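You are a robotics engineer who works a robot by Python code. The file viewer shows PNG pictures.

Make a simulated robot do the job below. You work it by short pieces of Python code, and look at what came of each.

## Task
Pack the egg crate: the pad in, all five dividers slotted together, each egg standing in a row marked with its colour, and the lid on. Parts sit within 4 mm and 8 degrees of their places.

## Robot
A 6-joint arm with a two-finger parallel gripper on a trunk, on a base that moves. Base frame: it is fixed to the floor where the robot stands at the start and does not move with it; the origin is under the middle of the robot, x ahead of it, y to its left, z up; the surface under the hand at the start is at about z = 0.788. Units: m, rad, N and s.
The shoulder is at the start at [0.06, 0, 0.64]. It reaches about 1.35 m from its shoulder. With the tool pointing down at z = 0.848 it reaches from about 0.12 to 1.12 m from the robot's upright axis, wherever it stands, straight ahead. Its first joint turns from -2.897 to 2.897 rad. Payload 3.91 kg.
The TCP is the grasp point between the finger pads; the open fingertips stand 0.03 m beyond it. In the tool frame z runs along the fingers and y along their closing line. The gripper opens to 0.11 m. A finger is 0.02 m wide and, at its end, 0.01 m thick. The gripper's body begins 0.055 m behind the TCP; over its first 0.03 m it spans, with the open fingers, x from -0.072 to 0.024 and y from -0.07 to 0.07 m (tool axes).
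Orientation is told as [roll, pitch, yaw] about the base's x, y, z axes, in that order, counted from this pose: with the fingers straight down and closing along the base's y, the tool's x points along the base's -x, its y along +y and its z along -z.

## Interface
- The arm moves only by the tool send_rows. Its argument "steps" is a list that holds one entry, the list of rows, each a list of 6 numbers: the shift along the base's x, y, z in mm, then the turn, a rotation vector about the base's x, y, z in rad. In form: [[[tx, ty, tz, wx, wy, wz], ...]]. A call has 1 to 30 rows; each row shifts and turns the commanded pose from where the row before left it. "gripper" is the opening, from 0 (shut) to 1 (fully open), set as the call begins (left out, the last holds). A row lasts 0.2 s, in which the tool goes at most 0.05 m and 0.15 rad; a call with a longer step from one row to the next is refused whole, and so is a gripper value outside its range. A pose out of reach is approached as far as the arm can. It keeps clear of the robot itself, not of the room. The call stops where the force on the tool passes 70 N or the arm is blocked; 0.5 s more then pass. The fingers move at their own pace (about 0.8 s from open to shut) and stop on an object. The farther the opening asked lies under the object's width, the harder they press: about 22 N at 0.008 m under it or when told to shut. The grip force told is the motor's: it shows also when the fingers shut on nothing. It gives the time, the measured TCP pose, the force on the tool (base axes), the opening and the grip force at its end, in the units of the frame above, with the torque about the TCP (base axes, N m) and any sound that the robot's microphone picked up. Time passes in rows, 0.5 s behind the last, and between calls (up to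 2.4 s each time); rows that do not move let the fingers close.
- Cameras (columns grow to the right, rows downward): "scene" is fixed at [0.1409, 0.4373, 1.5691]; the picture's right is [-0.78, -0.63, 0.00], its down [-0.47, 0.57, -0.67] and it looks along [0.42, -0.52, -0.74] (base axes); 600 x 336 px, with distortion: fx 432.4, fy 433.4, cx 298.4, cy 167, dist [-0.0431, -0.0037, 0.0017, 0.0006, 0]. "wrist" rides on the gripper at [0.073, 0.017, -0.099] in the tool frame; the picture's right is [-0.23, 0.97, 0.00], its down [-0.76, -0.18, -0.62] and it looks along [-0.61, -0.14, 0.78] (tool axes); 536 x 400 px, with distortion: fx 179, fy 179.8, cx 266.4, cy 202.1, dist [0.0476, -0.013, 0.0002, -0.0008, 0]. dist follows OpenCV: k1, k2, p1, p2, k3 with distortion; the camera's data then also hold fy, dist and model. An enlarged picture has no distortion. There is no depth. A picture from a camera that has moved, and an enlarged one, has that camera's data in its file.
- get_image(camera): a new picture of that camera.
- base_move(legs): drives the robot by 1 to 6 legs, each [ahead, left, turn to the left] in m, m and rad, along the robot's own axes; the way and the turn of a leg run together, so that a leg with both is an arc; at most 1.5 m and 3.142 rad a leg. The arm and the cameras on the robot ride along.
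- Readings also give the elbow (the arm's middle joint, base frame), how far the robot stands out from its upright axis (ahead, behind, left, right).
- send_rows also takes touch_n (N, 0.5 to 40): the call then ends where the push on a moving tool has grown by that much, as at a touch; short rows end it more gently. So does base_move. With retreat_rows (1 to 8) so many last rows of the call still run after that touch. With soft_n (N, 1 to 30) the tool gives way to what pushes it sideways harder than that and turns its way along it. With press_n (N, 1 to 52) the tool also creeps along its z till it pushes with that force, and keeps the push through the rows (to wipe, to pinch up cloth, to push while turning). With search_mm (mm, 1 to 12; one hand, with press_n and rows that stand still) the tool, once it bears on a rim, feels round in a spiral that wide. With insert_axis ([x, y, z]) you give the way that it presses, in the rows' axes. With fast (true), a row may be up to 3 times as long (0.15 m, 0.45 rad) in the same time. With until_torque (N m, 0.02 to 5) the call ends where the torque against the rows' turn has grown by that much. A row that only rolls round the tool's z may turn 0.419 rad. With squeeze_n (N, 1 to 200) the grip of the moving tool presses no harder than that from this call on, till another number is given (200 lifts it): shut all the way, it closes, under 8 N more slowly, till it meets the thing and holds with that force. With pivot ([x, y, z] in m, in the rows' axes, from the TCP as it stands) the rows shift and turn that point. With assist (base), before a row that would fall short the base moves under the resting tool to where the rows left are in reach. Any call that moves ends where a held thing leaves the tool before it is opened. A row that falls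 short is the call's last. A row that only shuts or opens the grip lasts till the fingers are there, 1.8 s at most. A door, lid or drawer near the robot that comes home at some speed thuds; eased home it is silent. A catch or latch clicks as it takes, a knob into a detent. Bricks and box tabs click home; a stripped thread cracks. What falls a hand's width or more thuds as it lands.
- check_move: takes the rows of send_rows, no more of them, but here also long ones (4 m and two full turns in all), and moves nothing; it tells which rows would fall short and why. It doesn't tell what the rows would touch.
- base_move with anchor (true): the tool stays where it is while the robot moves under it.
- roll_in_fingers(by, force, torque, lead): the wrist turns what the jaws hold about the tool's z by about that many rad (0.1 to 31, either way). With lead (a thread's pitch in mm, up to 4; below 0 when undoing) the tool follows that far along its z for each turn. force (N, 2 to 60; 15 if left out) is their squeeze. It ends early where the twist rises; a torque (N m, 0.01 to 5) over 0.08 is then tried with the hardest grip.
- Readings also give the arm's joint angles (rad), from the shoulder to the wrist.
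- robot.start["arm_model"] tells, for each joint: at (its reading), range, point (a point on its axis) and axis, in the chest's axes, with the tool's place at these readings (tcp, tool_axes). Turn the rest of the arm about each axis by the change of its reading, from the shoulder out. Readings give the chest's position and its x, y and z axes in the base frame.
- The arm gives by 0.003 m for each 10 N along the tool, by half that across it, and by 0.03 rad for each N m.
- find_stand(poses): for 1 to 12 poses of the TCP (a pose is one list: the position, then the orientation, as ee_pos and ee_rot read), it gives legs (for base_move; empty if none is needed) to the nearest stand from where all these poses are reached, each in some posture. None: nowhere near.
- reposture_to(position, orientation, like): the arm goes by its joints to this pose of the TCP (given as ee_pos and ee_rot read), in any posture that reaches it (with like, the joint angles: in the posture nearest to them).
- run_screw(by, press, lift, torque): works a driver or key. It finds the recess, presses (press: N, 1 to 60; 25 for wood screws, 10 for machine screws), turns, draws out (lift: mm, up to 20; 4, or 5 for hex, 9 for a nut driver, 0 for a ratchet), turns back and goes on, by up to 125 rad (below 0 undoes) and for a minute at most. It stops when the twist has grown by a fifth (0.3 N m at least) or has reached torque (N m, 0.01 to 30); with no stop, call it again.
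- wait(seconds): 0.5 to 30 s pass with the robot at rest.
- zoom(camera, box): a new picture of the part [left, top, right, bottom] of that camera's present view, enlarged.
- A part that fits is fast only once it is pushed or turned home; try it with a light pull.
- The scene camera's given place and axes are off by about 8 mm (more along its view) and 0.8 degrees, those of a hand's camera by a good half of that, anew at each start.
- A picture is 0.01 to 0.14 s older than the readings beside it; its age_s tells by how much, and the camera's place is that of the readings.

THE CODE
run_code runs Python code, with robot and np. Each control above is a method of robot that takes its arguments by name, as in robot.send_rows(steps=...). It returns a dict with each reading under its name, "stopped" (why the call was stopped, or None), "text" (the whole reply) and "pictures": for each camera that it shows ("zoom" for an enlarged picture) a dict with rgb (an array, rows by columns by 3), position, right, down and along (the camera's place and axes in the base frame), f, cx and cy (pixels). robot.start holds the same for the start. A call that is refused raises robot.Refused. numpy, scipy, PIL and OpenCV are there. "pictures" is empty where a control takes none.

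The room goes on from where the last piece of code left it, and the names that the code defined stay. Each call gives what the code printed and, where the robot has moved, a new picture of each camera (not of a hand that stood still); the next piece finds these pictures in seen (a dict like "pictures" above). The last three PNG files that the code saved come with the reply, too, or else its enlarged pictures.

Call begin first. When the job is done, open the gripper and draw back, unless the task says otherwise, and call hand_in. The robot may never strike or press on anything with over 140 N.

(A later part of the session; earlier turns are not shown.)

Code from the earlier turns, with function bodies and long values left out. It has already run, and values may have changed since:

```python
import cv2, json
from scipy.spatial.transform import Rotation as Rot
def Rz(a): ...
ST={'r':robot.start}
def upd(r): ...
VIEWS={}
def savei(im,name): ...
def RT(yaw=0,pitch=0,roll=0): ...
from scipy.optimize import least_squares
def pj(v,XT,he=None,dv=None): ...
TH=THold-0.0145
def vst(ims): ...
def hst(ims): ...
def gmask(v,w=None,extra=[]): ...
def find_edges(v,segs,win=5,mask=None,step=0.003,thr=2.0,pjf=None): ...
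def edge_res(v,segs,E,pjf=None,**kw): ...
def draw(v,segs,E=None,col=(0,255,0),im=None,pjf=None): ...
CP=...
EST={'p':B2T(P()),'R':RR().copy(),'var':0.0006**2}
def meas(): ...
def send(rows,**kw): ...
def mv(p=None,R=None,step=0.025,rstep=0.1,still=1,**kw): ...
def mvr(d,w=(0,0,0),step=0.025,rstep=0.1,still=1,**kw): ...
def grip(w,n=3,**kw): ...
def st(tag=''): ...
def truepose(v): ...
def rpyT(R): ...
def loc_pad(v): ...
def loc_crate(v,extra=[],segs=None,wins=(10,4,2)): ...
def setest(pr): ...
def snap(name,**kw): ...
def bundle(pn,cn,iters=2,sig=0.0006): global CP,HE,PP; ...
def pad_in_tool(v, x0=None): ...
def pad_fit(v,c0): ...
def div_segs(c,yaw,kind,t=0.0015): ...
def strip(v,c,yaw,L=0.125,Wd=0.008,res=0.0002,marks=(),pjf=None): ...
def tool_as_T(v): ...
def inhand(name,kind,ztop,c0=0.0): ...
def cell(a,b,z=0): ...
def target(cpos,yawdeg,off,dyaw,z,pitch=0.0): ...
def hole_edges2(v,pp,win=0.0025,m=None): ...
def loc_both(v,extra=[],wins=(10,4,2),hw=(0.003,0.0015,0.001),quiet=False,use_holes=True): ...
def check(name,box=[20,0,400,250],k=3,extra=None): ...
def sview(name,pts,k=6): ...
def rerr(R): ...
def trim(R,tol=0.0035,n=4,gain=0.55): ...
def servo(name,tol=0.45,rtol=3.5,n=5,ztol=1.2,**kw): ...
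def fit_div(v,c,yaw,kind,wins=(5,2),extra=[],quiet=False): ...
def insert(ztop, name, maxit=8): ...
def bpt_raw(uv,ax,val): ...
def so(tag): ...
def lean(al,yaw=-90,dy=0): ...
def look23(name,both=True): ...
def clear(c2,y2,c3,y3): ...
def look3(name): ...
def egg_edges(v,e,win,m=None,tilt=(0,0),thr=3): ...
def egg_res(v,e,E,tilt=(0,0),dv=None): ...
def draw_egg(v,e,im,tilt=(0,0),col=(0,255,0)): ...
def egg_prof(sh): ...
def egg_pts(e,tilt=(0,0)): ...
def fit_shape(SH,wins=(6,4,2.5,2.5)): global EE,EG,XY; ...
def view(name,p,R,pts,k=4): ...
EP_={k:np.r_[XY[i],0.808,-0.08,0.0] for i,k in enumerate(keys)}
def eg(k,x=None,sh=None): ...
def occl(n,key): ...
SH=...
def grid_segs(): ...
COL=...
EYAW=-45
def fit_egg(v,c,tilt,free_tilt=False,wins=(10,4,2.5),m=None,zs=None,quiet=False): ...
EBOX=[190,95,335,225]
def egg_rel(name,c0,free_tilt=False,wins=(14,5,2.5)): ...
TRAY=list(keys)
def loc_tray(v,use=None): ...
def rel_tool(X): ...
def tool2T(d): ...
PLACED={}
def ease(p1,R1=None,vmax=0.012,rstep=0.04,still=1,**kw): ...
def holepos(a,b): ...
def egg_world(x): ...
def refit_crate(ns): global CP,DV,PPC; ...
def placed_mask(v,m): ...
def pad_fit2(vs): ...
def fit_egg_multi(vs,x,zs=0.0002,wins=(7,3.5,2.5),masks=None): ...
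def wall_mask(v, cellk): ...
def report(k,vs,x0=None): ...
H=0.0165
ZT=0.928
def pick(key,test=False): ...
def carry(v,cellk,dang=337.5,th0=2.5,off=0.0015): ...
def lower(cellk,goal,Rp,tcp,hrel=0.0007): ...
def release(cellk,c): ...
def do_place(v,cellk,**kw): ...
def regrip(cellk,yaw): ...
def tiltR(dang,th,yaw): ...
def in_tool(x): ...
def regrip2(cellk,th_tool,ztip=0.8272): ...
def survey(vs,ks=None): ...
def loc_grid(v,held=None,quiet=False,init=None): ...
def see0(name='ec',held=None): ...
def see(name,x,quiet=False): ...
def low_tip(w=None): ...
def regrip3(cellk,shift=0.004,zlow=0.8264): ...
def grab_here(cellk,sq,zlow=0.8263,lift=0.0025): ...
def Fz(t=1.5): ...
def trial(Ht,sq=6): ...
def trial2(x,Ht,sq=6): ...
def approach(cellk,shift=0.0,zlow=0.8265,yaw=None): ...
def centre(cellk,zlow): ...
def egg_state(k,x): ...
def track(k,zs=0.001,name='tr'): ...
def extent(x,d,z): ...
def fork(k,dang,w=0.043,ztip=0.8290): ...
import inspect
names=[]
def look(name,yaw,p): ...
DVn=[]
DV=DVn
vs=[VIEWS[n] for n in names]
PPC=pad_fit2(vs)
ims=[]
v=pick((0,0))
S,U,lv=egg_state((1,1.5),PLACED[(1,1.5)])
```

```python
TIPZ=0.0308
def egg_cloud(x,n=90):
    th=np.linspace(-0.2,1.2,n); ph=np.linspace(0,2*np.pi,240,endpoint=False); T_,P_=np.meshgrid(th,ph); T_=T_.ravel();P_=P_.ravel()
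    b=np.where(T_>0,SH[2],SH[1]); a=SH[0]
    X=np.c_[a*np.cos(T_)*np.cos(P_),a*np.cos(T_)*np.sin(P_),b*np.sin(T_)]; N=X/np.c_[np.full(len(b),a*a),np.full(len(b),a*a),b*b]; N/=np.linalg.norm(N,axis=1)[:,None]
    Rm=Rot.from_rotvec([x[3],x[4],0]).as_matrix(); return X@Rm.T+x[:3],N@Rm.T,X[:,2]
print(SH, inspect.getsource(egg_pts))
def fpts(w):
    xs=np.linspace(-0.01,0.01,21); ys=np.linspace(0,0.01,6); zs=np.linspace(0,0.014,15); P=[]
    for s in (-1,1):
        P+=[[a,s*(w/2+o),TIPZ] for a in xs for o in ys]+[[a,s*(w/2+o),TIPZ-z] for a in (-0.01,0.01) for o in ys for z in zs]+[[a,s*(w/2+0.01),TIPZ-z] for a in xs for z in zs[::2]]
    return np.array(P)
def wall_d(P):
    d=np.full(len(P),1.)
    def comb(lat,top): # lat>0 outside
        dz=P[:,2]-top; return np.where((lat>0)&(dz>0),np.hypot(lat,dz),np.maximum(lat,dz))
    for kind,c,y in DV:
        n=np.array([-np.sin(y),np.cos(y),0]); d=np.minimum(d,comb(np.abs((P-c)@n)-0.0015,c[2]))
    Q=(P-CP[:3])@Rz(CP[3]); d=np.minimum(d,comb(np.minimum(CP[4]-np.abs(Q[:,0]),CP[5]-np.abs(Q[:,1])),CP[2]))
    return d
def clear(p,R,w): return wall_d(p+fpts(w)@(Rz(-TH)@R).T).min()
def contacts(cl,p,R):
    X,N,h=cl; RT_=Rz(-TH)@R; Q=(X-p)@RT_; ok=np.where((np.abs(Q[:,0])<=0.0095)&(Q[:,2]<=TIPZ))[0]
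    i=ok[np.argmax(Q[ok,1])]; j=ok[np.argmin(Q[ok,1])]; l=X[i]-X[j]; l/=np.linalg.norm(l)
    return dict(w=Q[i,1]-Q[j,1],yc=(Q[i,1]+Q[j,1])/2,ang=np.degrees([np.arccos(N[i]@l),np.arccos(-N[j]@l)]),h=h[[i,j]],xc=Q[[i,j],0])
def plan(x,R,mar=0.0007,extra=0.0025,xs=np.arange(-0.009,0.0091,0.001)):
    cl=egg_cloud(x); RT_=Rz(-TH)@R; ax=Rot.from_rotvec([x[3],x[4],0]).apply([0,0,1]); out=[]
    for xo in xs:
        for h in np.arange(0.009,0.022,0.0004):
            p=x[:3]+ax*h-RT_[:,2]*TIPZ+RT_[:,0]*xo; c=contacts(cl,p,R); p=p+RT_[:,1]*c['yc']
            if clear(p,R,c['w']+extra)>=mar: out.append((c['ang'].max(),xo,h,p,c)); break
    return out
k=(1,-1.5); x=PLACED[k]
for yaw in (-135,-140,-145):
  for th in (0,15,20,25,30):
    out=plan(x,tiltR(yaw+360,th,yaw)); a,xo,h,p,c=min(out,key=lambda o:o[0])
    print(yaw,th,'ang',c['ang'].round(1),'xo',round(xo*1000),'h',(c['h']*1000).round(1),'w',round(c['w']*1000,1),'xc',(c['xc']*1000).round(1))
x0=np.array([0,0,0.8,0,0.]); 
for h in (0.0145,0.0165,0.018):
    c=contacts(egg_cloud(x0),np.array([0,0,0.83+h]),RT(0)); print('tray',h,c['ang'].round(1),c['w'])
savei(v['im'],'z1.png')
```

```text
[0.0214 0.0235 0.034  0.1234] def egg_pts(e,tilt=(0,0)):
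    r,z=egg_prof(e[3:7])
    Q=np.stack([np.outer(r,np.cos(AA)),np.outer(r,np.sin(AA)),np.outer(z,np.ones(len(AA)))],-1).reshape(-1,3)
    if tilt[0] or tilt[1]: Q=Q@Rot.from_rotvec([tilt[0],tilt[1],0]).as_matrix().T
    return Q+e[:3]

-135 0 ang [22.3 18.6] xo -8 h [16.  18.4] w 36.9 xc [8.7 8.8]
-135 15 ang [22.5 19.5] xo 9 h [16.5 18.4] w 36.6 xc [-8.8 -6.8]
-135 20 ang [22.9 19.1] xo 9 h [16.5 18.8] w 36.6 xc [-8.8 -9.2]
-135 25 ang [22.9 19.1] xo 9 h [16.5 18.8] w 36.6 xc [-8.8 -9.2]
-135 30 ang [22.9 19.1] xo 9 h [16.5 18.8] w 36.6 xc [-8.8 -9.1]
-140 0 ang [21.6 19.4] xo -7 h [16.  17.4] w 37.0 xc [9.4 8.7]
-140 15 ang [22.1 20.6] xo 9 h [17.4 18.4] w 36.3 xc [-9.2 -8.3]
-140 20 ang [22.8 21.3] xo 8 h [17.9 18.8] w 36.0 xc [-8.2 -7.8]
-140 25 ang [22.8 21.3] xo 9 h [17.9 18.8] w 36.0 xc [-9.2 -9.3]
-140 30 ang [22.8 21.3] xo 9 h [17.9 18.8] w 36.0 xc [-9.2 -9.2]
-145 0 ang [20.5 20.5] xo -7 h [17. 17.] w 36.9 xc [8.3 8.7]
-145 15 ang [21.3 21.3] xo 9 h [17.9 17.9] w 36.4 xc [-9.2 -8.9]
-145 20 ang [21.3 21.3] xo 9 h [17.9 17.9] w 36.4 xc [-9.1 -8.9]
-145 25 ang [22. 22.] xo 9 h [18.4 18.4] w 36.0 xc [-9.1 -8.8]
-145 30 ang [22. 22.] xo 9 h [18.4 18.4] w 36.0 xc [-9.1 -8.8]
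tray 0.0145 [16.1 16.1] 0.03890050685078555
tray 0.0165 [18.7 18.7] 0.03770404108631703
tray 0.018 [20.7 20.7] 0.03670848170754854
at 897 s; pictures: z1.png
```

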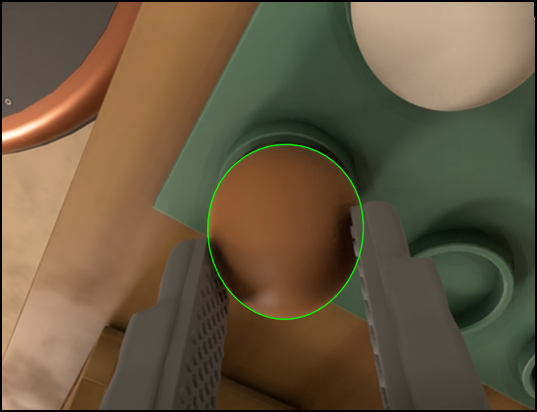

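```python
def egg_cloud(x):
    r,z=egg_prof(SH); from scipy.interpolate import CubicSpline
    s=np.arange(len(r)); o=np.linspace(0,len(r)-1,260); cr,cz=CubicSpline(s,r),CubicSpline(s,z); r,z,dr,dz=cr(o),cz(o),cr(o,1),cz(o,1)
    ok=(z>0.002)&(z<0.03); r,z,dr,dz=r[ok],z[ok],dr[ok],dz[ok]; sg=np.sign(dz); nr,nz=dz*sg,-dr*sg; nn=np.hypot(nr,nz); nr/=nn; nz/=nn
    ph=np.linspace(0,2*np.pi,180,endpoint=False); c,s=np.cos(ph),np.sin(ph); one=np.ones(len(ph))
    X=np.stack([np.outer(r,c),np.outer(r,s),np.outer(z,one)],-1).reshape(-1,3); N=np.stack([np.outer(nr,c),np.outer(nr,s),np.outer(nz,one)],-1).reshape(-1,3)
    Rm=Rot.from_rotvec([x[3],x[4],0]).as_matrix(); return X@Rm.T+x[:3],N@Rm.T,X[:,2]
for h in (0.012,0.0145,0.0155,0.0165,0.018,0.02):
    c=contacts(egg_cloud(x0),np.array([0,0,0.83+h]),RT(0)); print('tray',h,c['ang'].round(1),round(c['w']*1000,1))
k=(1,-1.5); x=PLACED[k]
for yaw in (-135,-143):
  for th in (15,25,35):
    out=plan(x,tiltR(yaw+360,th,yaw),xs=np.arange(0.008,0.0151,0.001)); a,xo,h,p,c=min(out,key=lambda o:o[0])
    print(yaw,th,'ang',c['ang'].round(1),'xo',round(xo*1000),'h',(c['h']*1000).round(1),'w',round(c['w']*1000,1),'xc',(c['xc']*1000).round(1),[round(o[0],1) for o in out])
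savei(v['im'],'z1.png')
```

```text
tray 0.012 [15.3 15.3] 39.7
tray 0.0145 [18.4 18.4] 38.3
tray 0.0155 [19.9 19.9] 37.5
tray 0.0165 [21.4 21.4] 36.7
tray 0.018 [23.4 23.4] 35.5
tray 0.02 [26.5 26.5] 33.6
-135 15 ang [20.5 17.1] xo 11 h [12.3 14.6] w 38.4 xc [-9.1 -8.9] [np.float64(25.9), np.float64(25.3), np.float64(25.0), np.float64(20.5), np.float64(21.2), np.float64(22.9), np.float64(24.0), np.float64(26.1)]
-135 25 ang [19.3 16.1] xo 12 h [10.7 13. ] w 39.1 xc [-9.3 -9.1] [np.float64(26.4), np.float64(25.3), np.float64(24.9), np.float64(22.0), np.float64(19.3), np.float64(20.7), np.float64(22.4), np.float64(24.3)]
-135 35 ang [19.3 15.9] xo 13 h [ 9.6 12.3] w 39.4 xc [-9.5 -9.2] [np.float64(26.6), np.float64(25.9), np.float64(25.0), np.float64(22.8), np.float64(20.7), np.float64(19.3), np.float64(20.5), np.float64(22.5)]
-143 15 ang [22.3 21.2] xo 13 h [13.8 14.6] w 37.3 xc [-9.3 -9.5] [np.float64(25.3), np.float64(24.7), np.float64(24.2), np.float64(24.8), np.float64(24.1), np.float64(22.3), np.float64(23.6), np.float64(24.9)]
-143 25 ang [22.2 22.2] xo 14 h [13. 13.] w 37.6 xc [-9.5 -9. ] [np.float64(25.5), np.float64(25.0), np.float64(24.2), np.float64(24.0), np.float64(24.7), np.float64(22.7), np.float64(22.2), np.float64(24.5)]
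-143 35 ang [22.7 22.3] xo 15 h [11.9 12.3] w 37.8 xc [-9.5 -9. ] [np.float64(26.2), np.float64(25.0), np.float64(24.8), np.float64(24.5), np.float64(24.7), np.float64(23.6), np.float64(22.9), np.float64(22.7)]
at 897 s; pictures: z1.png
```

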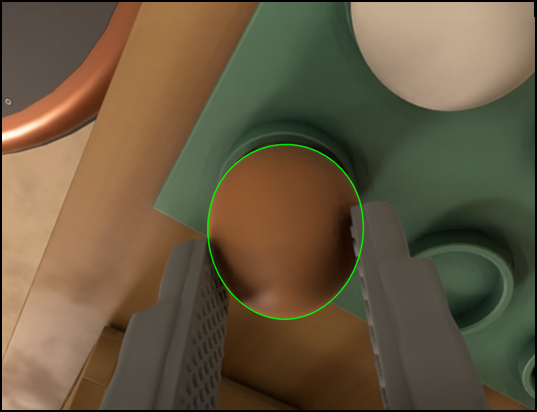

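```python
print(EP_[(2,1)], COL[(2,1)], EBOX)
def gpose(x,R,xo,h):
    RT_=Rz(-TH)@R; ax=Rot.from_rotvec([x[3],x[4],0]).apply([0,0,1])
    p=x[:3]+ax*h-RT_[:,2]*TIPZ+RT_[:,0]*xo; cl=egg_cloud(x); c=contacts(cl,p,R); p=p+RT_[:,1]*c['yc']; return p,c
def egg_tool(x,p,R):
    RT_=Rz(-TH)@R; a=(RT_.T@Rot.from_rotvec([x[3],x[4],0]).apply([0,0,1]))*[-1,1,-1]; s=np.hypot(a[0],a[1]); f=np.arcsin(s)/max(s,1e-9)
    return np.r_[(RT_.T@(x[:3]-p))*[-1,1,-1],-a[1]*f,a[0]*f]
def look_egg(xt,free=False,wins=(12,5,2.5),name='eg'):
    v=snap(name,box=[180,100,350,240],k=3.2); vv=tool_as_T(v); xf=fit_egg(vv,xt[:3],xt[3:],free,wins)
    v['x']=xf; v['im']=draw_egg(vv,np.r_[xf[:3],SH],vv['rgb'].copy(),xf[3:]); return v
def servo(xt,n=4,tol=0.0004):
    for it in range(n):
        v=look_egg(xt); e=v['x'][:3]-xt[:3]; assert np.abs(e).max()<0.005
        if np.abs(e).max()<tol: break
        mvr(tool2T(e)*0.7,step=0.002,still=2)
    return v
xe=np.array(EP_[(2,1)],float)[:5]
Rg=tiltR(90,19,90); p,c=gpose(xe,Rg,0.012,0.012); print(p,c); xt=egg_tool(xe,p,Rg); print(xt)
mvr([0,0,0.93-EST['p'][2]]); mv(p+[0,0,0.09],RT(20)); mv(None,Rg,gripper=0.048/0.11); trim(Rg,tol=0.008,n=2)
mv(p+[0,0,0.03],step=0.012)
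v=look_egg(egg_tool(xe,EST['p'],EST['R']),True); savei(v['im'],'z0.png'); print(egg_tool(xe,EST['p'],EST['R']))
```

```text
[ 0.5009  0.1745  0.8056 -0.2248  0.0149] white [190, 95, 335, 225]
[0.501  0.1759 0.8503] {'w': np.float64(0.03874964151864631), 'yc': np.float64(4.493750385023247e-05), 'ang': array([18.621 , 18.0768]), 'h': array([0.0123, 0.0127]), 'xc': array([-0.0092, -0.0093])}
[ 0.0133  0.0001 -0.0427  0.0148 -0.1068]
trim [-4.4  0.9  2.5]
egg n 60 med 0.2 c [ 23.9  -0.3 -73.9] tilt [ 0.8 -5.4]
[ 0.0236 -0.0003 -0.0719  0.0129 -0.1133]
at 906 s; pictures: scene, wrist, z0.png
```

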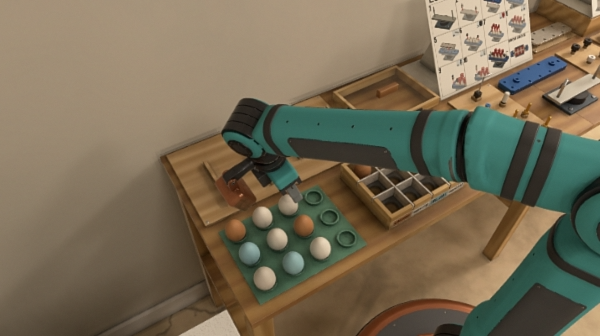

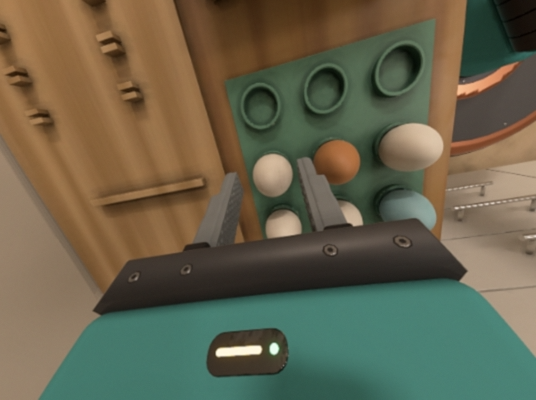

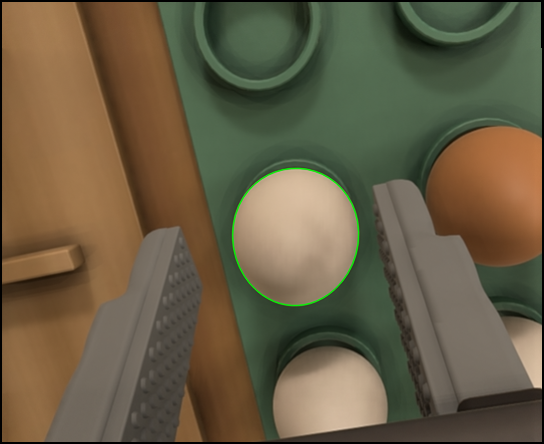

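```python
ims=[]
def test_grip(xo,h,lift=False):
    p,c=gpose(xe,Rg,xo,h); xt=egg_tool(xe,p,Rg)
    r=mv(p,None,step=0.004,touch_n=2.5); assert not r['stopped']
    v=servo(xt); grip(0.0,n=8,squeeze_n=5); w=ST['r']['grip_width']
    v=look_egg(xt,True); print('xo',xo,'h',h,'model w',round(c['w']*1000,1),c['ang'].round(1),'read',w,'xt',(xt[:3]*1000).round(1),Fz(1))
    ims.append(v['im'])
    if lift:
        mvr([0,0,0.004],step=0.001); upd(robot.wait(seconds=2)); v=look_egg(xt,True); print(' lifted',ST['r']['grip_width'],Fz(1)); ims.append(v['im'])
        mvr([0,0,-0.0038],step=0.001)
    grip(0.046,n=4)
test_grip(0.004,0.005)
test_grip(0.004,0.012)
test_grip(0.009,0.012)
test_grip(0.012,0.012,True)
savei(vst([hst(ims[:3]),hst(ims[3:]+[ims[0]*0])]),'z0.png')
```

```text
egg n 50 med 0.23 c [  3.9   0.  -36.1] tilt [ 0.8 -6.1]
egg n 51 med 0.24 c [  3.9   0.2 -36.1] tilt [ 0.8 -6.1]
egg n 52 med 0.25 c [  3.9   0.2 -36.1] tilt [ 0.8 -6.1]
egg n 51 med 0.24 c [  3.9   0.2 -36.1] tilt [ 0.8 -6.1]
egg n 39 med 0.14 c [  5.    0.1 -36.4] tilt [ 0.1 -3.9]
xo 0.004 h 0.005 model w 42.2 [7.5 6.3] read 0.0408 xt [  4.5   0.  -35.8] [ 0.77 -0.94  0.22]
egg n 50 med 0.25 c [  4.5   1.3 -42.5] tilt [ 0.9 -6.1]
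egg n 52 med 0.28 c [  5.4   0.2 -43.4] tilt [ 0.9 -6.1]
egg n 51 med 0.27 c [  5.4   0.4 -42.2] tilt [ 0.9 -6.1]
egg n 49 med 0.28 c [  5.   -0.1 -43. ] tilt [ 0.9 -6.1]
egg n 36 med 0.17 c [  5.2  -0.1 -44.6] tilt [ 0.6 -3.8]
xo 0.004 h 0.012 model w 39.4 [16.9 15.7] read 0.0356 xt [  5.3   0.1 -42.7] [ 0.57 -0.01  1.67]
egg n 52 med 0.27 c [  9.2   0.2 -43.3] tilt [ 0.9 -6.1]
egg n 52 med 0.25 c [  9.7   0.3 -43. ] tilt [ 0.9 -6.1]
egg n 51 med 0.24 c [ 10.9  -0.  -42.5] tilt [ 0.9 -6.1]
egg n 50 med 0.21 c [ 10.   -0.1 -42.7] tilt [ 0.9 -6.1]
egg n 35 med 0.08 c [ 10.9  -0.4 -44.8] tilt [ 0.4 -2.8]
xo 0.009 h 0.012 model w 39.2 [16.9 15.7] read 0.0362 xt [ 10.3   0.1 -42.7] [0.16 0.02 0.64]
egg n 53 med 0.25 c [ 13.6  -0.1 -43.8] tilt [ 0.9 -6.1]
egg n 52 med 0.24 c [ 13.5   0.2 -42.4] tilt [ 0.9 -6.1]
egg n 35 med 0.05 c [ 13.7  -0.2 -44.2] tilt [ 1. -3.]
xo 0.012 h 0.012 model w 38.7 [18.6 18.1] read 0.0362 xt [ 13.3   0.1 -42.7] [0.   0.23 0.11]
egg n 35 med 0.09 c [ 13.7  -0.1 -44.3] tilt [ 1.  -2.9]
 lifted 0.0362 [ 0.04  0.11 -0.31]
at 943 s; pictures: scene, wrist, z0.png
```

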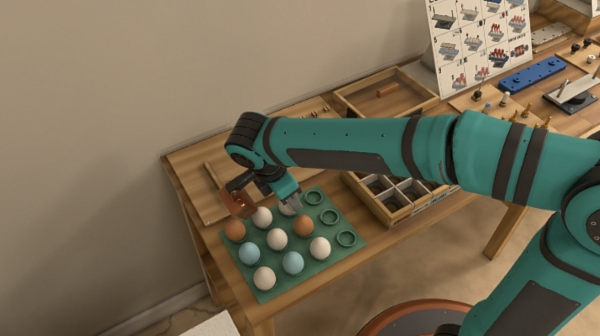

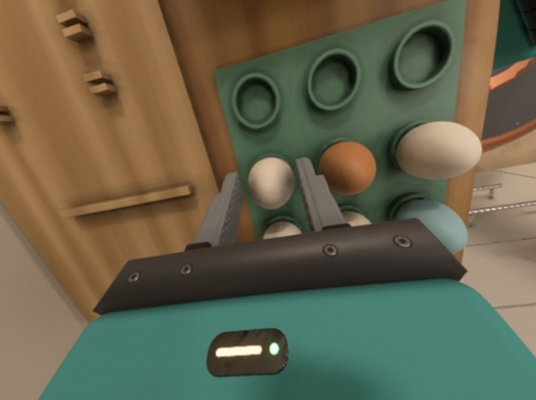

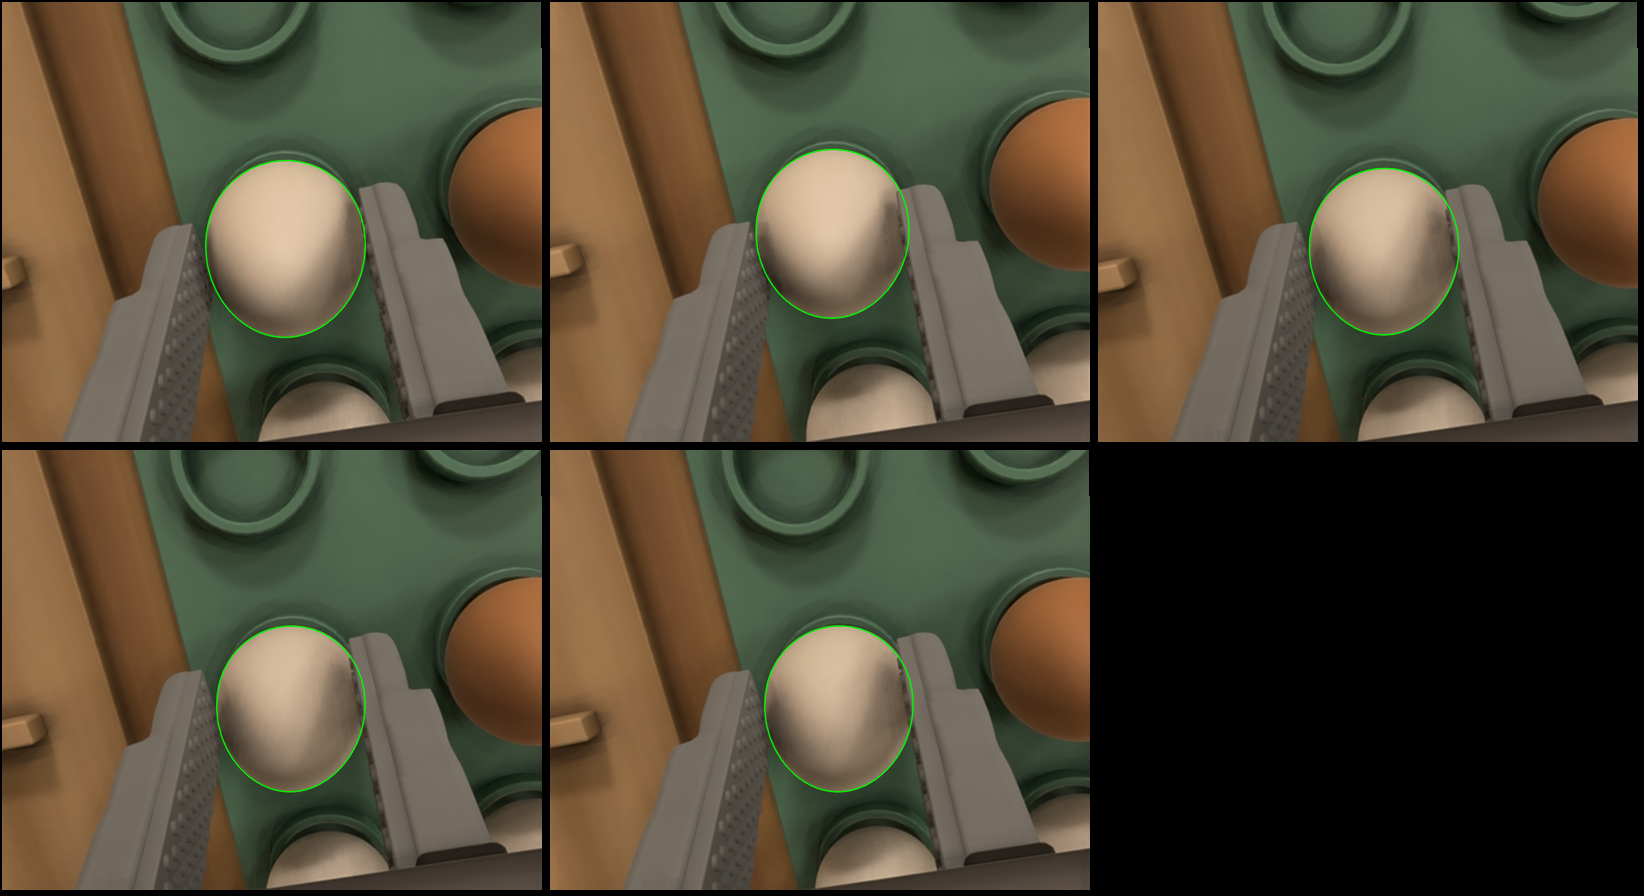

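```python
mvr([0,0,0.03],step=0.005); mvr([0,0,0.935-EST['p'][2]])
k=(1,-1.5); x=PLACED[k]
def tiltR2(th,roll,yaw): return tiltR(yaw,th,yaw)@Rot.from_rotvec([np.radians(roll),0,0]).as_matrix()
res=[]
for yaw in (-131,-135,-139):
  for roll in (-3,0,3):
    for th in (25,):
      R=tiltR2(th,roll,yaw); out=plan(x,R,xs=np.arange(0.0105,0.0141,0.0005)); a,xo,h,p,c=min(out,key=lambda o:o[0]); res.append((a,yaw,roll,th,xo,h))
      print(yaw,roll,th,'ang',c['ang'].round(1),'xo',round(xo*1000,1),'h',round(h*1000,1),(c['h']*1000).round(1),'w',round(c['w']*1000,1))
mv([0.47,0.0,0.94],RT(-20)); mv([0.49,-0.19,0.935],RT(-135)); st()
v=see0(); savei(draw(v,v['segs'],v['E']),'z0.png')
```

```text
-131 -3 25 ang [22.5 21. ] xo 13.5 h 12.6 [12.7 13.8] w 37.7
-131 0 25 ang [22.2 17.9] xo 13.5 h 11.4 [10.3 13.8] w 38.6
-131 3 25 ang [24.6 17.2] xo 12.5 h 13.4 [11.1 16.4] w 37.9
-135 -3 25 ang [19.6 19. ] xo 12.0 h 12.6 [13.  13.4] w 38.3
-135 0 25 ang [19.3 16.1] xo 12.0 h 11.4 [10.7 13. ] w 39.1
-135 3 25 ang [22.1 15.3] xo 11.5 h 12.6 [10.7 15.3] w 38.6
-139 -3 25 ang [19.  20.2] xo 11.5 h 13.4 [14.2 13.4] w 38.0
-139 0 25 ang [20.1 18. ] xo 12.5 h 11.8 [11.5 13. ] w 38.7
-139 3 25 ang [22.6 18. ] xo 13.0 h 12.2 [11.1 14.6] w 38.3
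 est [ 490.4 -188.2  935.2] meas [ 490.4 -188.2  935.2] rpyT [   -9.    -5. -2348.] F [0.3 1.2 0.7] Tq [-0.02  0.   -0.01] w 0.0459 ff 0.0
at 955 s; pictures: scene, wrist, z0.png
```

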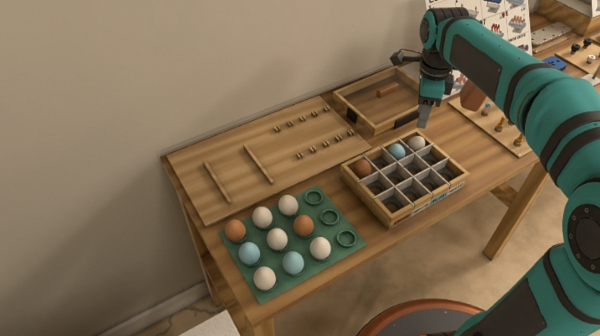

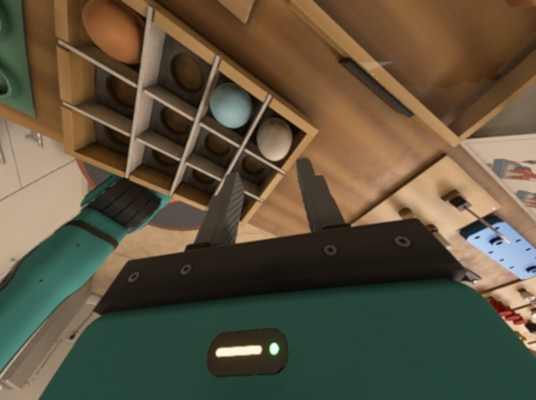

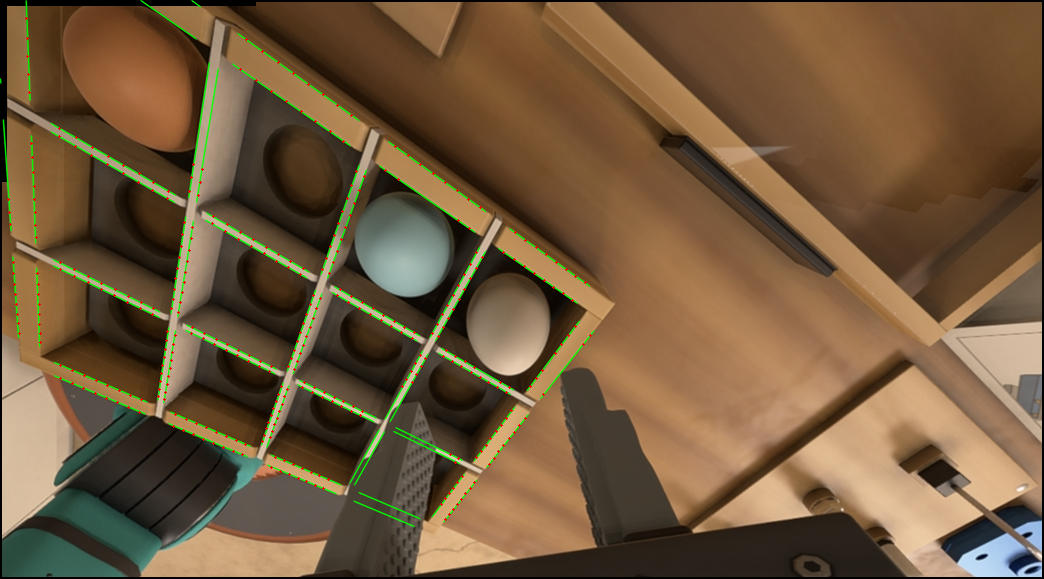

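```python
Rg=tiltR2(25,-1,-135); out=plan(x,Rg,xs=np.arange(0.0105,0.0141,0.0005)); a,xo,h,pg,c=min(out,key=lambda o:o[0]); print(xo,h,pg,c)
wo=c['w']+0.0025
mv(pg+[0,0,0.05],Rg,gripper=wo/0.11); trim(Rg,tol=0.005,n=3); see0()
mv(pg+[0,0,0.022],None,step=0.008,still=2)
def status(k,tag=''):
    g=see0(); v=look_egg(egg_tool(PLACED[k],EST['p'],EST['R']),wins=(7,3))
    print(tag,'p-pg',((EST['p']-pg)*1000).round(1),'clear',round(clear(EST['p'],EST['R'],ST['r']['grip_width'])*1000,1),'pred',(egg_tool(PLACED[k],EST['p'],EST['R'])[:3]*1000).round(1),'w',ST['r']['grip_width'],'sc',round(g['sc']),'rerr',(rerr(Rg)*1000).round(0))
    return g,v
g,v=status(k)
r=mvr(pg+[0,0,0.007]-EST['p'],step=0.003,touch_n=1.5,still=2); g,v=status(k)
savei(hst([draw(g,g['segs'],g['E'])[:448,:],v['im']]),'z0.png')
```

```text
0.012000000000000002 0.011799999999999995 [ 0.4865 -0.1982  0.8545] {'w': np.float64(0.03887814703878489), 'yc': np.float64(0.0002157428448557354), 'ang': array([19.2086, 17.0431]), 'h': array([0.0115, 0.013 ]), 'xc': array([-0.0093, -0.0092])}
trim [-3.5  4.1 -4. ]
egg n 50 med 0.17 c [ 22.3   0.1 -63.1] tilt [ 2.5 -5.8]
 p-pg [-0.3 -0.1 22.2] clear 18.5 pred [ 22.2   0.1 -62.8] w 0.0428 sc 285 rerr [-1.  3. -3.]
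egg n 49 med 0.12 c [ 16.4   1.  -48.9] tilt [ 2.6 -5.8]
 p-pg [-0.3  0.8  6.9] clear 3.5 pred [ 16.3   1.1 -48.7] w 0.0426 sc 246 rerr [ 0.  5. -3.]
at 961 s; pictures: scene, wrist, z0.png
```

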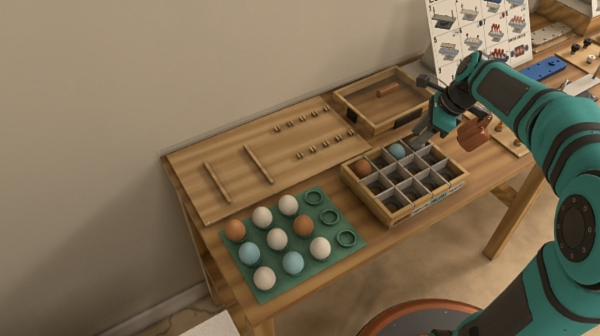

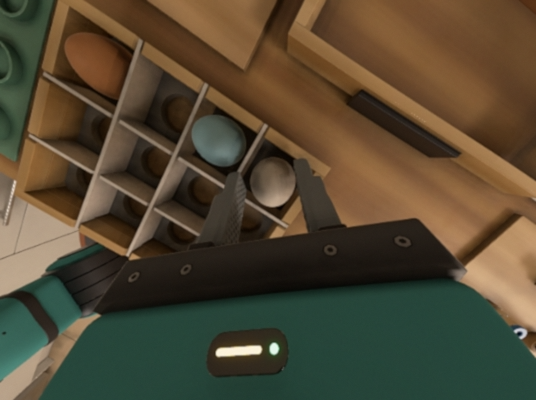

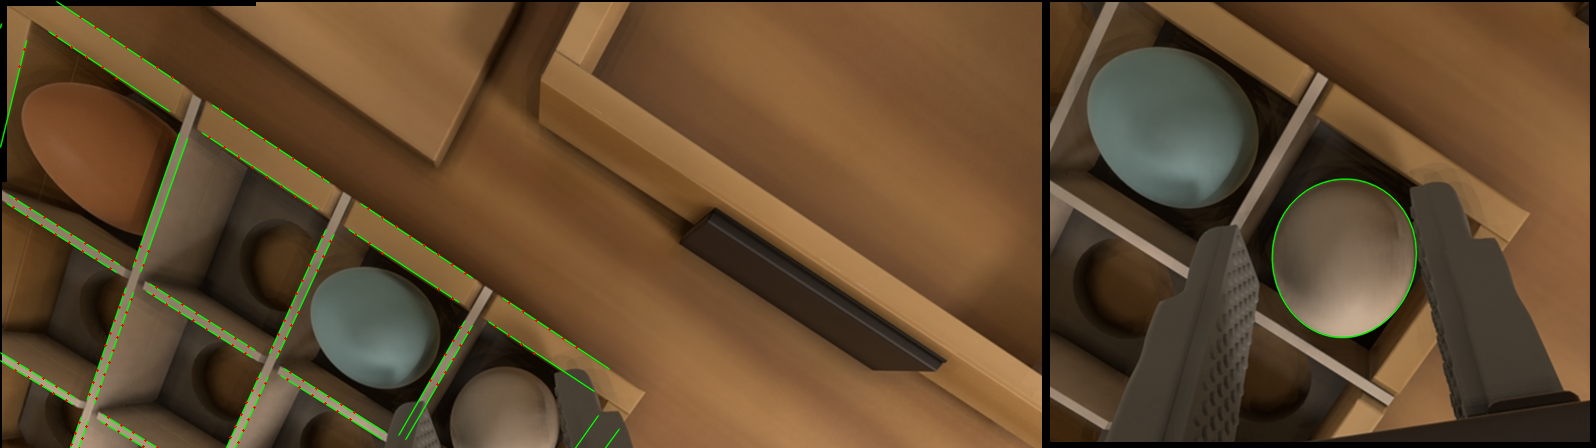

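```python
grip(0.0397,n=5); print(ST['r']['grip_width'])
mvr((pg-EST['p'])*[0.8,0.8,0]+[0,0,-0.003],step=0.001,still=2); g,v=status(k)
for it in range(5):
    e=pg-EST['p']
    if np.abs(e[:2]).max()<0.0003 and -0.0004<e[2]<0.0004: break
    r=mvr(e*[0.6,0.6,0.7],step=0.001,still=2,touch_n=1.5); g,v=status(k)
    if r['stopped']: break
print(Fz(1.5))
savei(v['im'],'z0.png')
```

```text
0.0397
egg n 41 med 0.13 c [ 14.2   0.2 -47. ] tilt [ 2.5 -5.8]
 p-pg [-0.7 -0.6  4.1] clear 2.1 pred [ 14.    0.4 -46.6] w 0.0397 sc 240 rerr [-1.  2. -3.]
egg n 42 med 0.16 c [ 14.4  -0.1 -43.6] tilt [ 2.5 -5.8]
 p-pg [0.8 0.2 1.1] clear 2.0 pred [ 14.2  -0.1 -43.2] w 0.0397 sc 229 rerr [-1.  2. -3.]
egg n 41 med 0.16 c [ 14.2   0.8 -43.3] tilt [ 2.5 -5.8]
 p-pg [0.  0.8 0.6] clear 1.3 pred [ 14.    0.9 -42.9] w 0.0397 sc 225 rerr [-0.  2. -3.]
egg n 41 med 0.18 c [ 13.1   0.5 -42.2] tilt [ 2.5 -5.8]
 p-pg [-0.1  0.2 -0.8] clear 0.5 pred [ 12.9   0.6 -41.8] w 0.0397 sc 223 rerr [-1.  3. -3.]
egg n 42 med 0.16 c [ 13.    0.1 -43.3] tilt [ 2.5 -5.8]
 p-pg [-0.2 -0.4  0.2] clear 1.3 pred [ 12.8   0.2 -42.9] w 0.0397 sc 233 rerr [-1.  2. -3.]
egg n 42 med 0.14 c [ 13.4   0.2 -43.4] tilt [ 2.5 -5.8]
 p-pg [-0.1 -0.2  0.5] clear 1.5 pred [ 13.1   0.3 -43. ] w 0.0397 sc 229 rerr [-1.  2. -3.]
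[-0.15 -0.01 -0.18]
at 969 s; pictures: scene, wrist, z0.png
```

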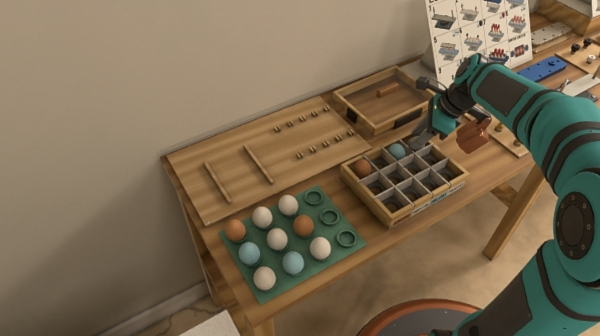

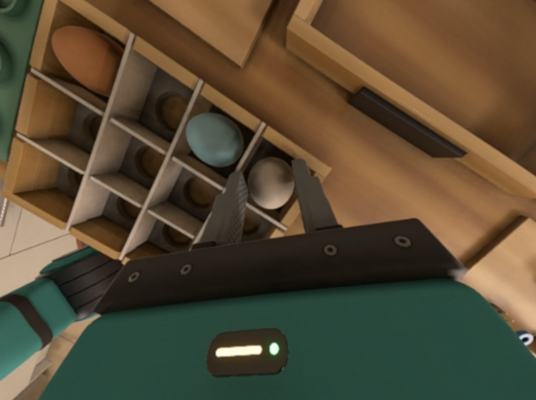

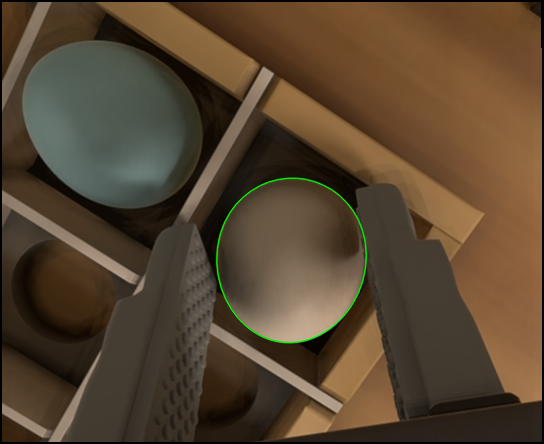

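```python
xt=egg_tool(PLACED[k],EST['p'],EST['R'])
grip(0.0,n=8,squeeze_n=5); w0=ST['r']['grip_width']; print(w0,Fz(1))
v=look_egg(xt,True,wins=(7,3)); ims=[v['im']]
if w0>0.0352:
    mvr([0,0,0.004],step=0.0007); print(ST['r']['grip_width'],Fz(1.5)); v=look_egg(xt,True); ims.append(v['im'])
savei(hst(ims),'z0.png')
```

```text
0.0368 [ 0.16 -0.05  0.81]
egg n 34 med 0.07 c [ 13.6   0.8 -43.5] tilt [ 1.4 -5.3]
0.0332 [-0.43 -0.02  0.52]
egg n 31 med 0.05 c [ 15.1   1.  -46.8] tilt [ 2.6 -8.5]
at 976 s; pictures: scene, wrist, z0.png
```

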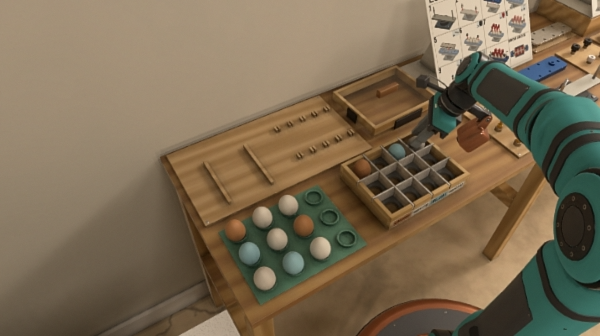

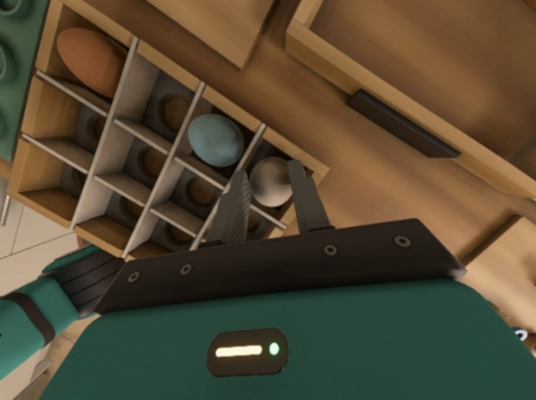

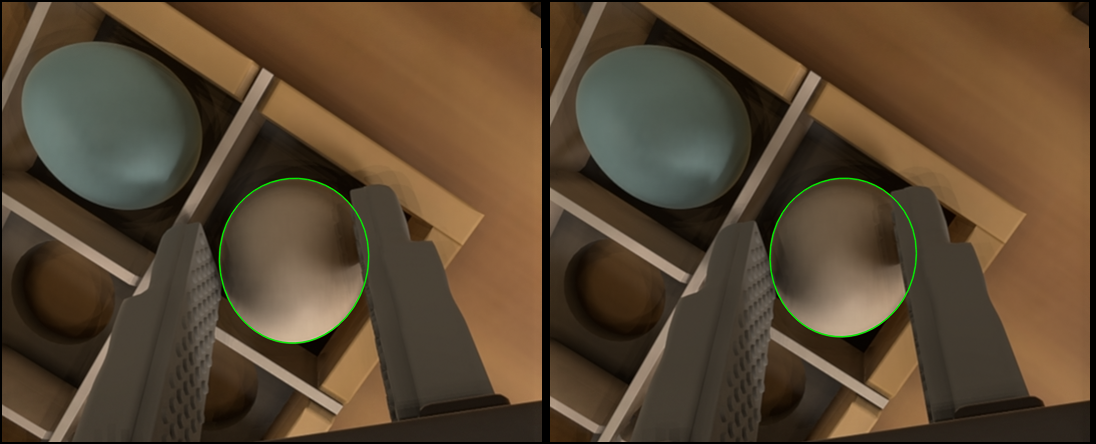

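```python
grip(0.0402,n=5); print(ST['r']['grip_width'],Fz(1.5))
g=see0(); v=snap('tr',box=[200,105,330,225],k=4); v['dv']=g['dv'].copy()
xx,n,med=fit_egg_multi([v],PLACED[k],zs=0.001,wins=(9,4,2.5),masks=[wall_mask(v,k)]); print(n,med,xx[:3]*1000,np.degrees([xx[4],-xx[3]]),'was',PLACED[k][:3]*1000)
for it in range(5):
    e=pg-EST['p']
    if np.abs(e[:2]).max()<0.0004 and -0.0002<e[2]<0.0008: break
    r=mvr(e*[0.6,0.6,0.8],step=0.001,still=2,touch_n=1.5); g,v=status(k)
    if r['stopped']: break
print('free',Fz(3))
xt=egg_tool(PLACED[k],EST['p'],EST['R'])
grip(0.0,n=8,squeeze_n=7); w0=ST['r']['grip_width']; print(w0,Fz(3),ST['r']['finger_force'])
v=look_egg(xt,False,wins=(7,3)); ims=[v['im']]
for i in range(8):
    mvr([0,0,0.0003],still=1); F=Fz(2); g=see0(); print(i,'w',ST['r']['grip_width'],'ff',ST['r']['finger_force'],F,'p-pg',((EST['p']-pg)*1000).round(1))
    v=look_egg(xt,False,wins=(7,3))
    if ST['r']['grip_width']<w0-0.001: break
ims.append(v['im']); savei(hst(ims),'z0.png')
```

```text
0.04 [ 0.01  0.22 -0.06]
[40] 0.08884241051644892 [ 491.8624 -195.5747  809.8001] [-16.0854  -9.0296] was [ 491.4234 -194.6727  810.3896]
egg n 42 med 0.15 c [ 14.    1.  -44.3] tilt [ 3.6 -5.8]
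 p-pg [ 0.1 -0.2  0.8] clear 1.6 pred [ 13.3   0.2 -43.3] w 0.04 sc 230 rerr [-1.  4. -3.]
egg n 42 med 0.13 c [ 14.    1.  -44.3] tilt [ 3.6 -5.8]
 p-pg [ 0.1 -0.2  0.8] clear 1.6 pred [ 13.3   0.2 -43.3] w 0.04 sc 231 rerr [-1.  4. -3.]
egg n 43 med 0.14 c [ 13.5   1.8 -43.3] tilt [ 3.8 -5.7]
 p-pg [-0.6  0.4 -0.4] clear 0.6 pred [ 12.8   1.1 -42.3] w 0.04 sc 236 rerr [-2.  4. -3.]
egg n 41 med 0.14 c [ 14.2   0.8 -43.8] tilt [ 3.9 -5.7]
 p-pg [ 0.4 -0.1  0.4] clear 1.5 pred [ 13.5   0.  -42.8] w 0.04 sc 231 rerr [-1.  4. -3.]
egg n 41 med 0.13 c [ 14.2   0.7 -43.7] tilt [ 3.9 -5.8]
 p-pg [ 0.4 -0.1  0.4] clear 1.5 pred [ 13.5   0.  -42.8] w 0.04 sc 229 rerr [-1.  4. -3.]
free [ 0.04 -0.09  0.08]
0.0368 [-0.2  -0.22  0.7 ] 5.9
egg n 36 med 0.08 c [ 13.8   1.  -43.2] tilt [ 4.  -5.7]
0 w 0.0368 ff 6.0 [-0.05 -0.05  0.59] p-pg [0.1 0.2 0. ]
egg n 36 med 0.08 c [ 13.8   1.  -43.2] tilt [ 3.9 -5.7]
1 w 0.0368 ff 5.6 [-0.1   0.18  0.69] p-pg [0.1 0.2 0. ]
egg n 36 med 0.08 c [ 13.8   1.  -43.2] tilt [ 3.9 -5.7]
2 w 0.0362 ff 5.8 [-0.46  0.47  0.67] p-pg [-0.4 -0.2  0.7]
egg n 34 med 0.1 c [ 13.5   1.  -43.7] tilt [ 2.6 -5.7]
3 w 0.0362 ff 5.4 [-0.34  0.19  0.89] p-pg [-0.4 -0.3  0.7]
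egg n 34 med 0.09 c [ 13.5   1.  -43.7] tilt [ 2.6 -5.7]
4 w 0.0362 ff 5.6 [-0.21  0.09  0.83] p-pg [-0.4 -0.3  0.7]
egg n 34 med 0.09 c [ 13.5   1.  -43.7] tilt [ 2.6 -5.7]
5 w 0.0357 ff 6.2 [-0.48  0.12  0.66] p-pg [-0.2  0.   1.1]
egg n 34 med 0.12 c [ 13.8   1.  -44.5] tilt [ 2.6 -5.7]
at 1007 s; pictures: scene, wrist, z0.png
```

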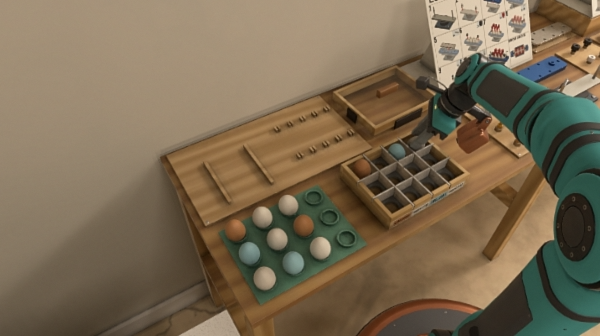

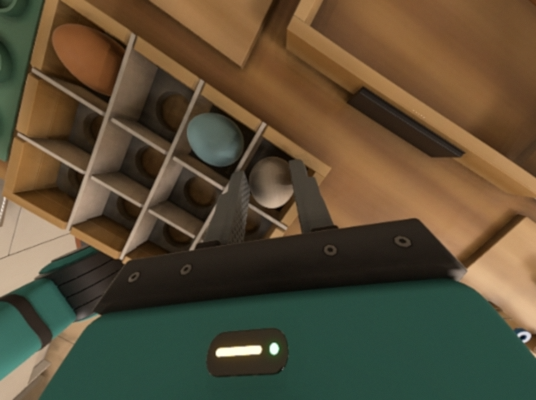

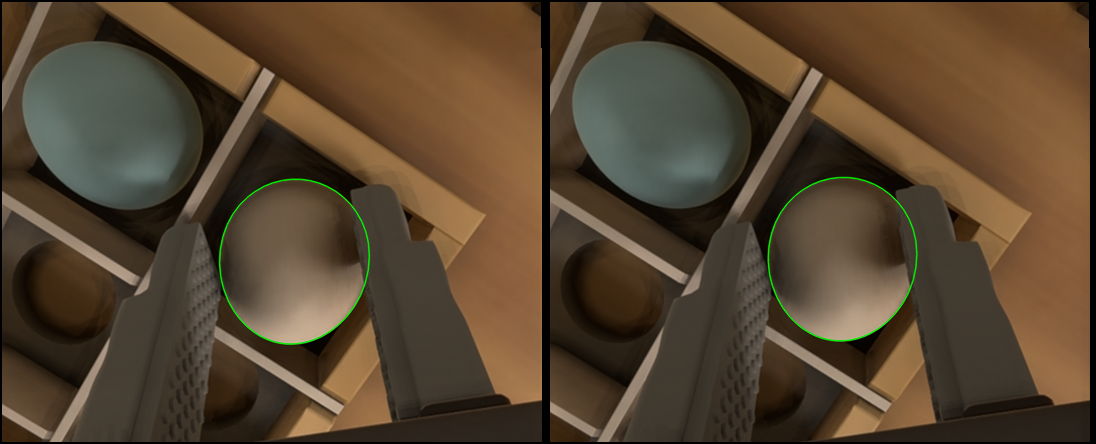

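```python
def regoto(pg,zlo=-0.0002,zhi=0.0008):
    g=see0()
    for it in range(5):
        e=pg-EST['p']
        if np.abs(e[:2]).max()<0.0005 and zlo<e[2]<zhi: break
        r=mvr(e*[0.6,0.6,0.8],step=0.001,still=2,touch_n=1.5); g=see0()
        if r['stopped']: break
    return status(k)
grip(0.0402,n=5); g,v=regoto(pg); print('free',Fz(2))
grip(0.0,n=8,squeeze_n=7); w0=ST['r']['grip_width']; print(w0,Fz(2),ST['r']['finger_force'])
xt=egg_tool(PLACED[k],EST['p'],EST['R']); v=look_egg(xt,True,wins=(7,3)); ims=[v['im']]
r=mvr([0,0,0.003],step=0.0005,touch_n=0.6,still=0); print(r['text']); print(Fz(2)); g=see0(); print((EST['p']-pg)*1000)
v=look_egg(xt,True,wins=(9,3)); ims.append(v['im']); savei(hst(ims),'z0.png')
```

```text
egg n 41 med 0.17 c [ 13.1   0.7 -42.6] tilt [ 2.4 -5.7]
 p-pg [ 0.2 -0.3 -0.6] clear 0.8 pred [ 12.7  -0.  -42.1] w 0.0398 sc 217 rerr [-3.  2. -3.]
free [-0.01 -0.    0.03]
0.0368 [-0.19 -0.11  0.7 ] 6.0
egg n 36 med 0.06 c [ 13.4   0.7 -43.1] tilt [ 0.8 -5.5]
   >> stopped in row 3 the force on the tool changed by as much as was asked; the commanded pose now lies on the row's line, as far along as the tool got
STOP stopped in row 3: the force on the tool changed by as much as was asked; the commanded pose now lies on the row's line, as far along as the tool got
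t: 1017.0
ee_pos: [0.3982, -0.345, 0.8544]
ee_rot: [0.019, 0.431, -2.686]
contact_force: [-0.2, -0.8, 0.0]
wrist_torque: [-0.03, 0.03, 0.01]
grip_width: 0.0368
finger_force: 6.2
joint angles: [0.974, -0.175, 0.0, 2.182, 0.48, 1.098, 1.503]
elbow: [0.025, 0.0449, 1.2279]
joints allow a turn about the tool's z of: [1.396, -4.363]
robot x, y, heading: [0.0008, 0.001, -0.001]
stands out: [0.443, 0.305, 0.305, 0.449]
chest position: [0.0612, -0.0, 0.6394]
chest axes: [[1.0, 0.0, -0.0016], [0.0, 1.0, 0.0009], [0.0016, -0.0009, 1.0]]
stopped in row 3: the force on the tool changed by as much as was asked; the commanded pose now lies on the row's line, as far along as the tool got
[-0.03 -0.17  0.66]
[ 0.5487  0.0973 -0.0215]
egg n 36 med 0.05 c [ 13.4   0.6 -43.2] tilt [ 0.6 -5.5]
at 1019 s; pictures: scene, wrist, z0.png
```

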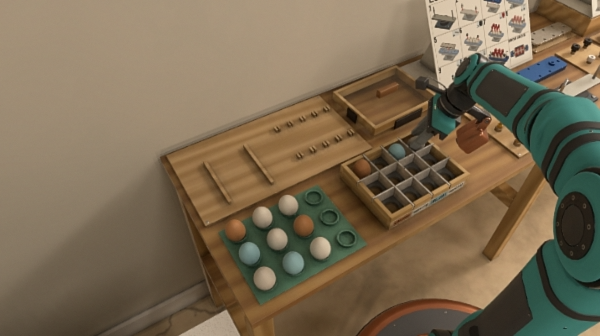

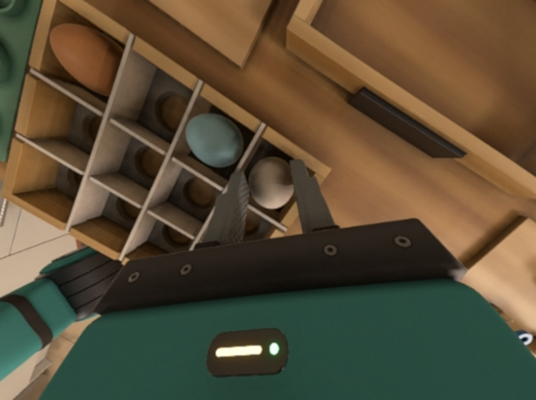

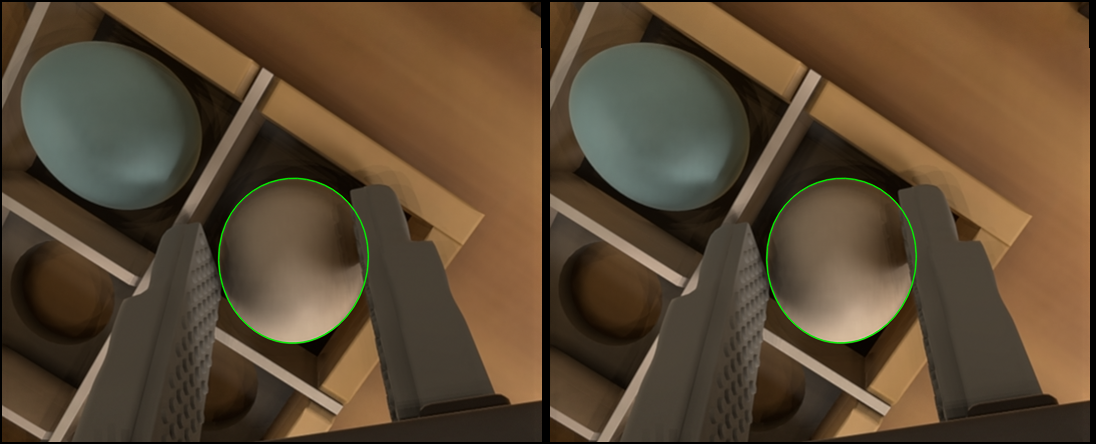

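```python
r=mvr([0,0,0.002],step=0.0005,touch_n=2.0,still=0); print(r['stopped'],r['contact_force'],r['grip_width']); print(Fz(2)); g=see0(); print((EST['p']-pg)*1000)
v=look_egg(xt,True,wins=(9,3)); ims.append(v['im']); savei(hst(ims),'z0.png')
print(robot.start['text'][:1500])
```

```text
None [-1.0, -0.6, -1.1] 0.0368
[-0.2   0.1  -0.47]
[-0.2992  0.2953  1.6681]
egg n 36 med 0.05 c [ 13.4   0.6 -43.2] tilt [ 0.6 -5.5]
t: 0.0
ee_pos: [0.5842, -0.1031, 1.1086]
ee_rot: [0.002, 0.002, -0.001]
contact_force: [-0.7, 0.2, -0.6]
wrist_torque: [-0.02, 0.03, -0.02]
grip_width: 0.11
finger_force: 0.1
joint angles: [0.194, -0.098, 0.0, 1.602, 0.0, 1.634, -0.195]
elbow: [0.0484, 0.0032, 1.2338]
robot x, y, heading: [0.0008, 0.001, -0.001]
stands out: [0.704, 0.305, 0.305, 0.305]
chest position: [0.0614, 0.0006, 0.6402]
chest axes: [[1.0, 0.0, -0.0025], [0.0, 1.0, 0.0003], [0.0025, -0.0003, 1.0]]
at 1022 s; pictures: scene, wrist, z0.png
```

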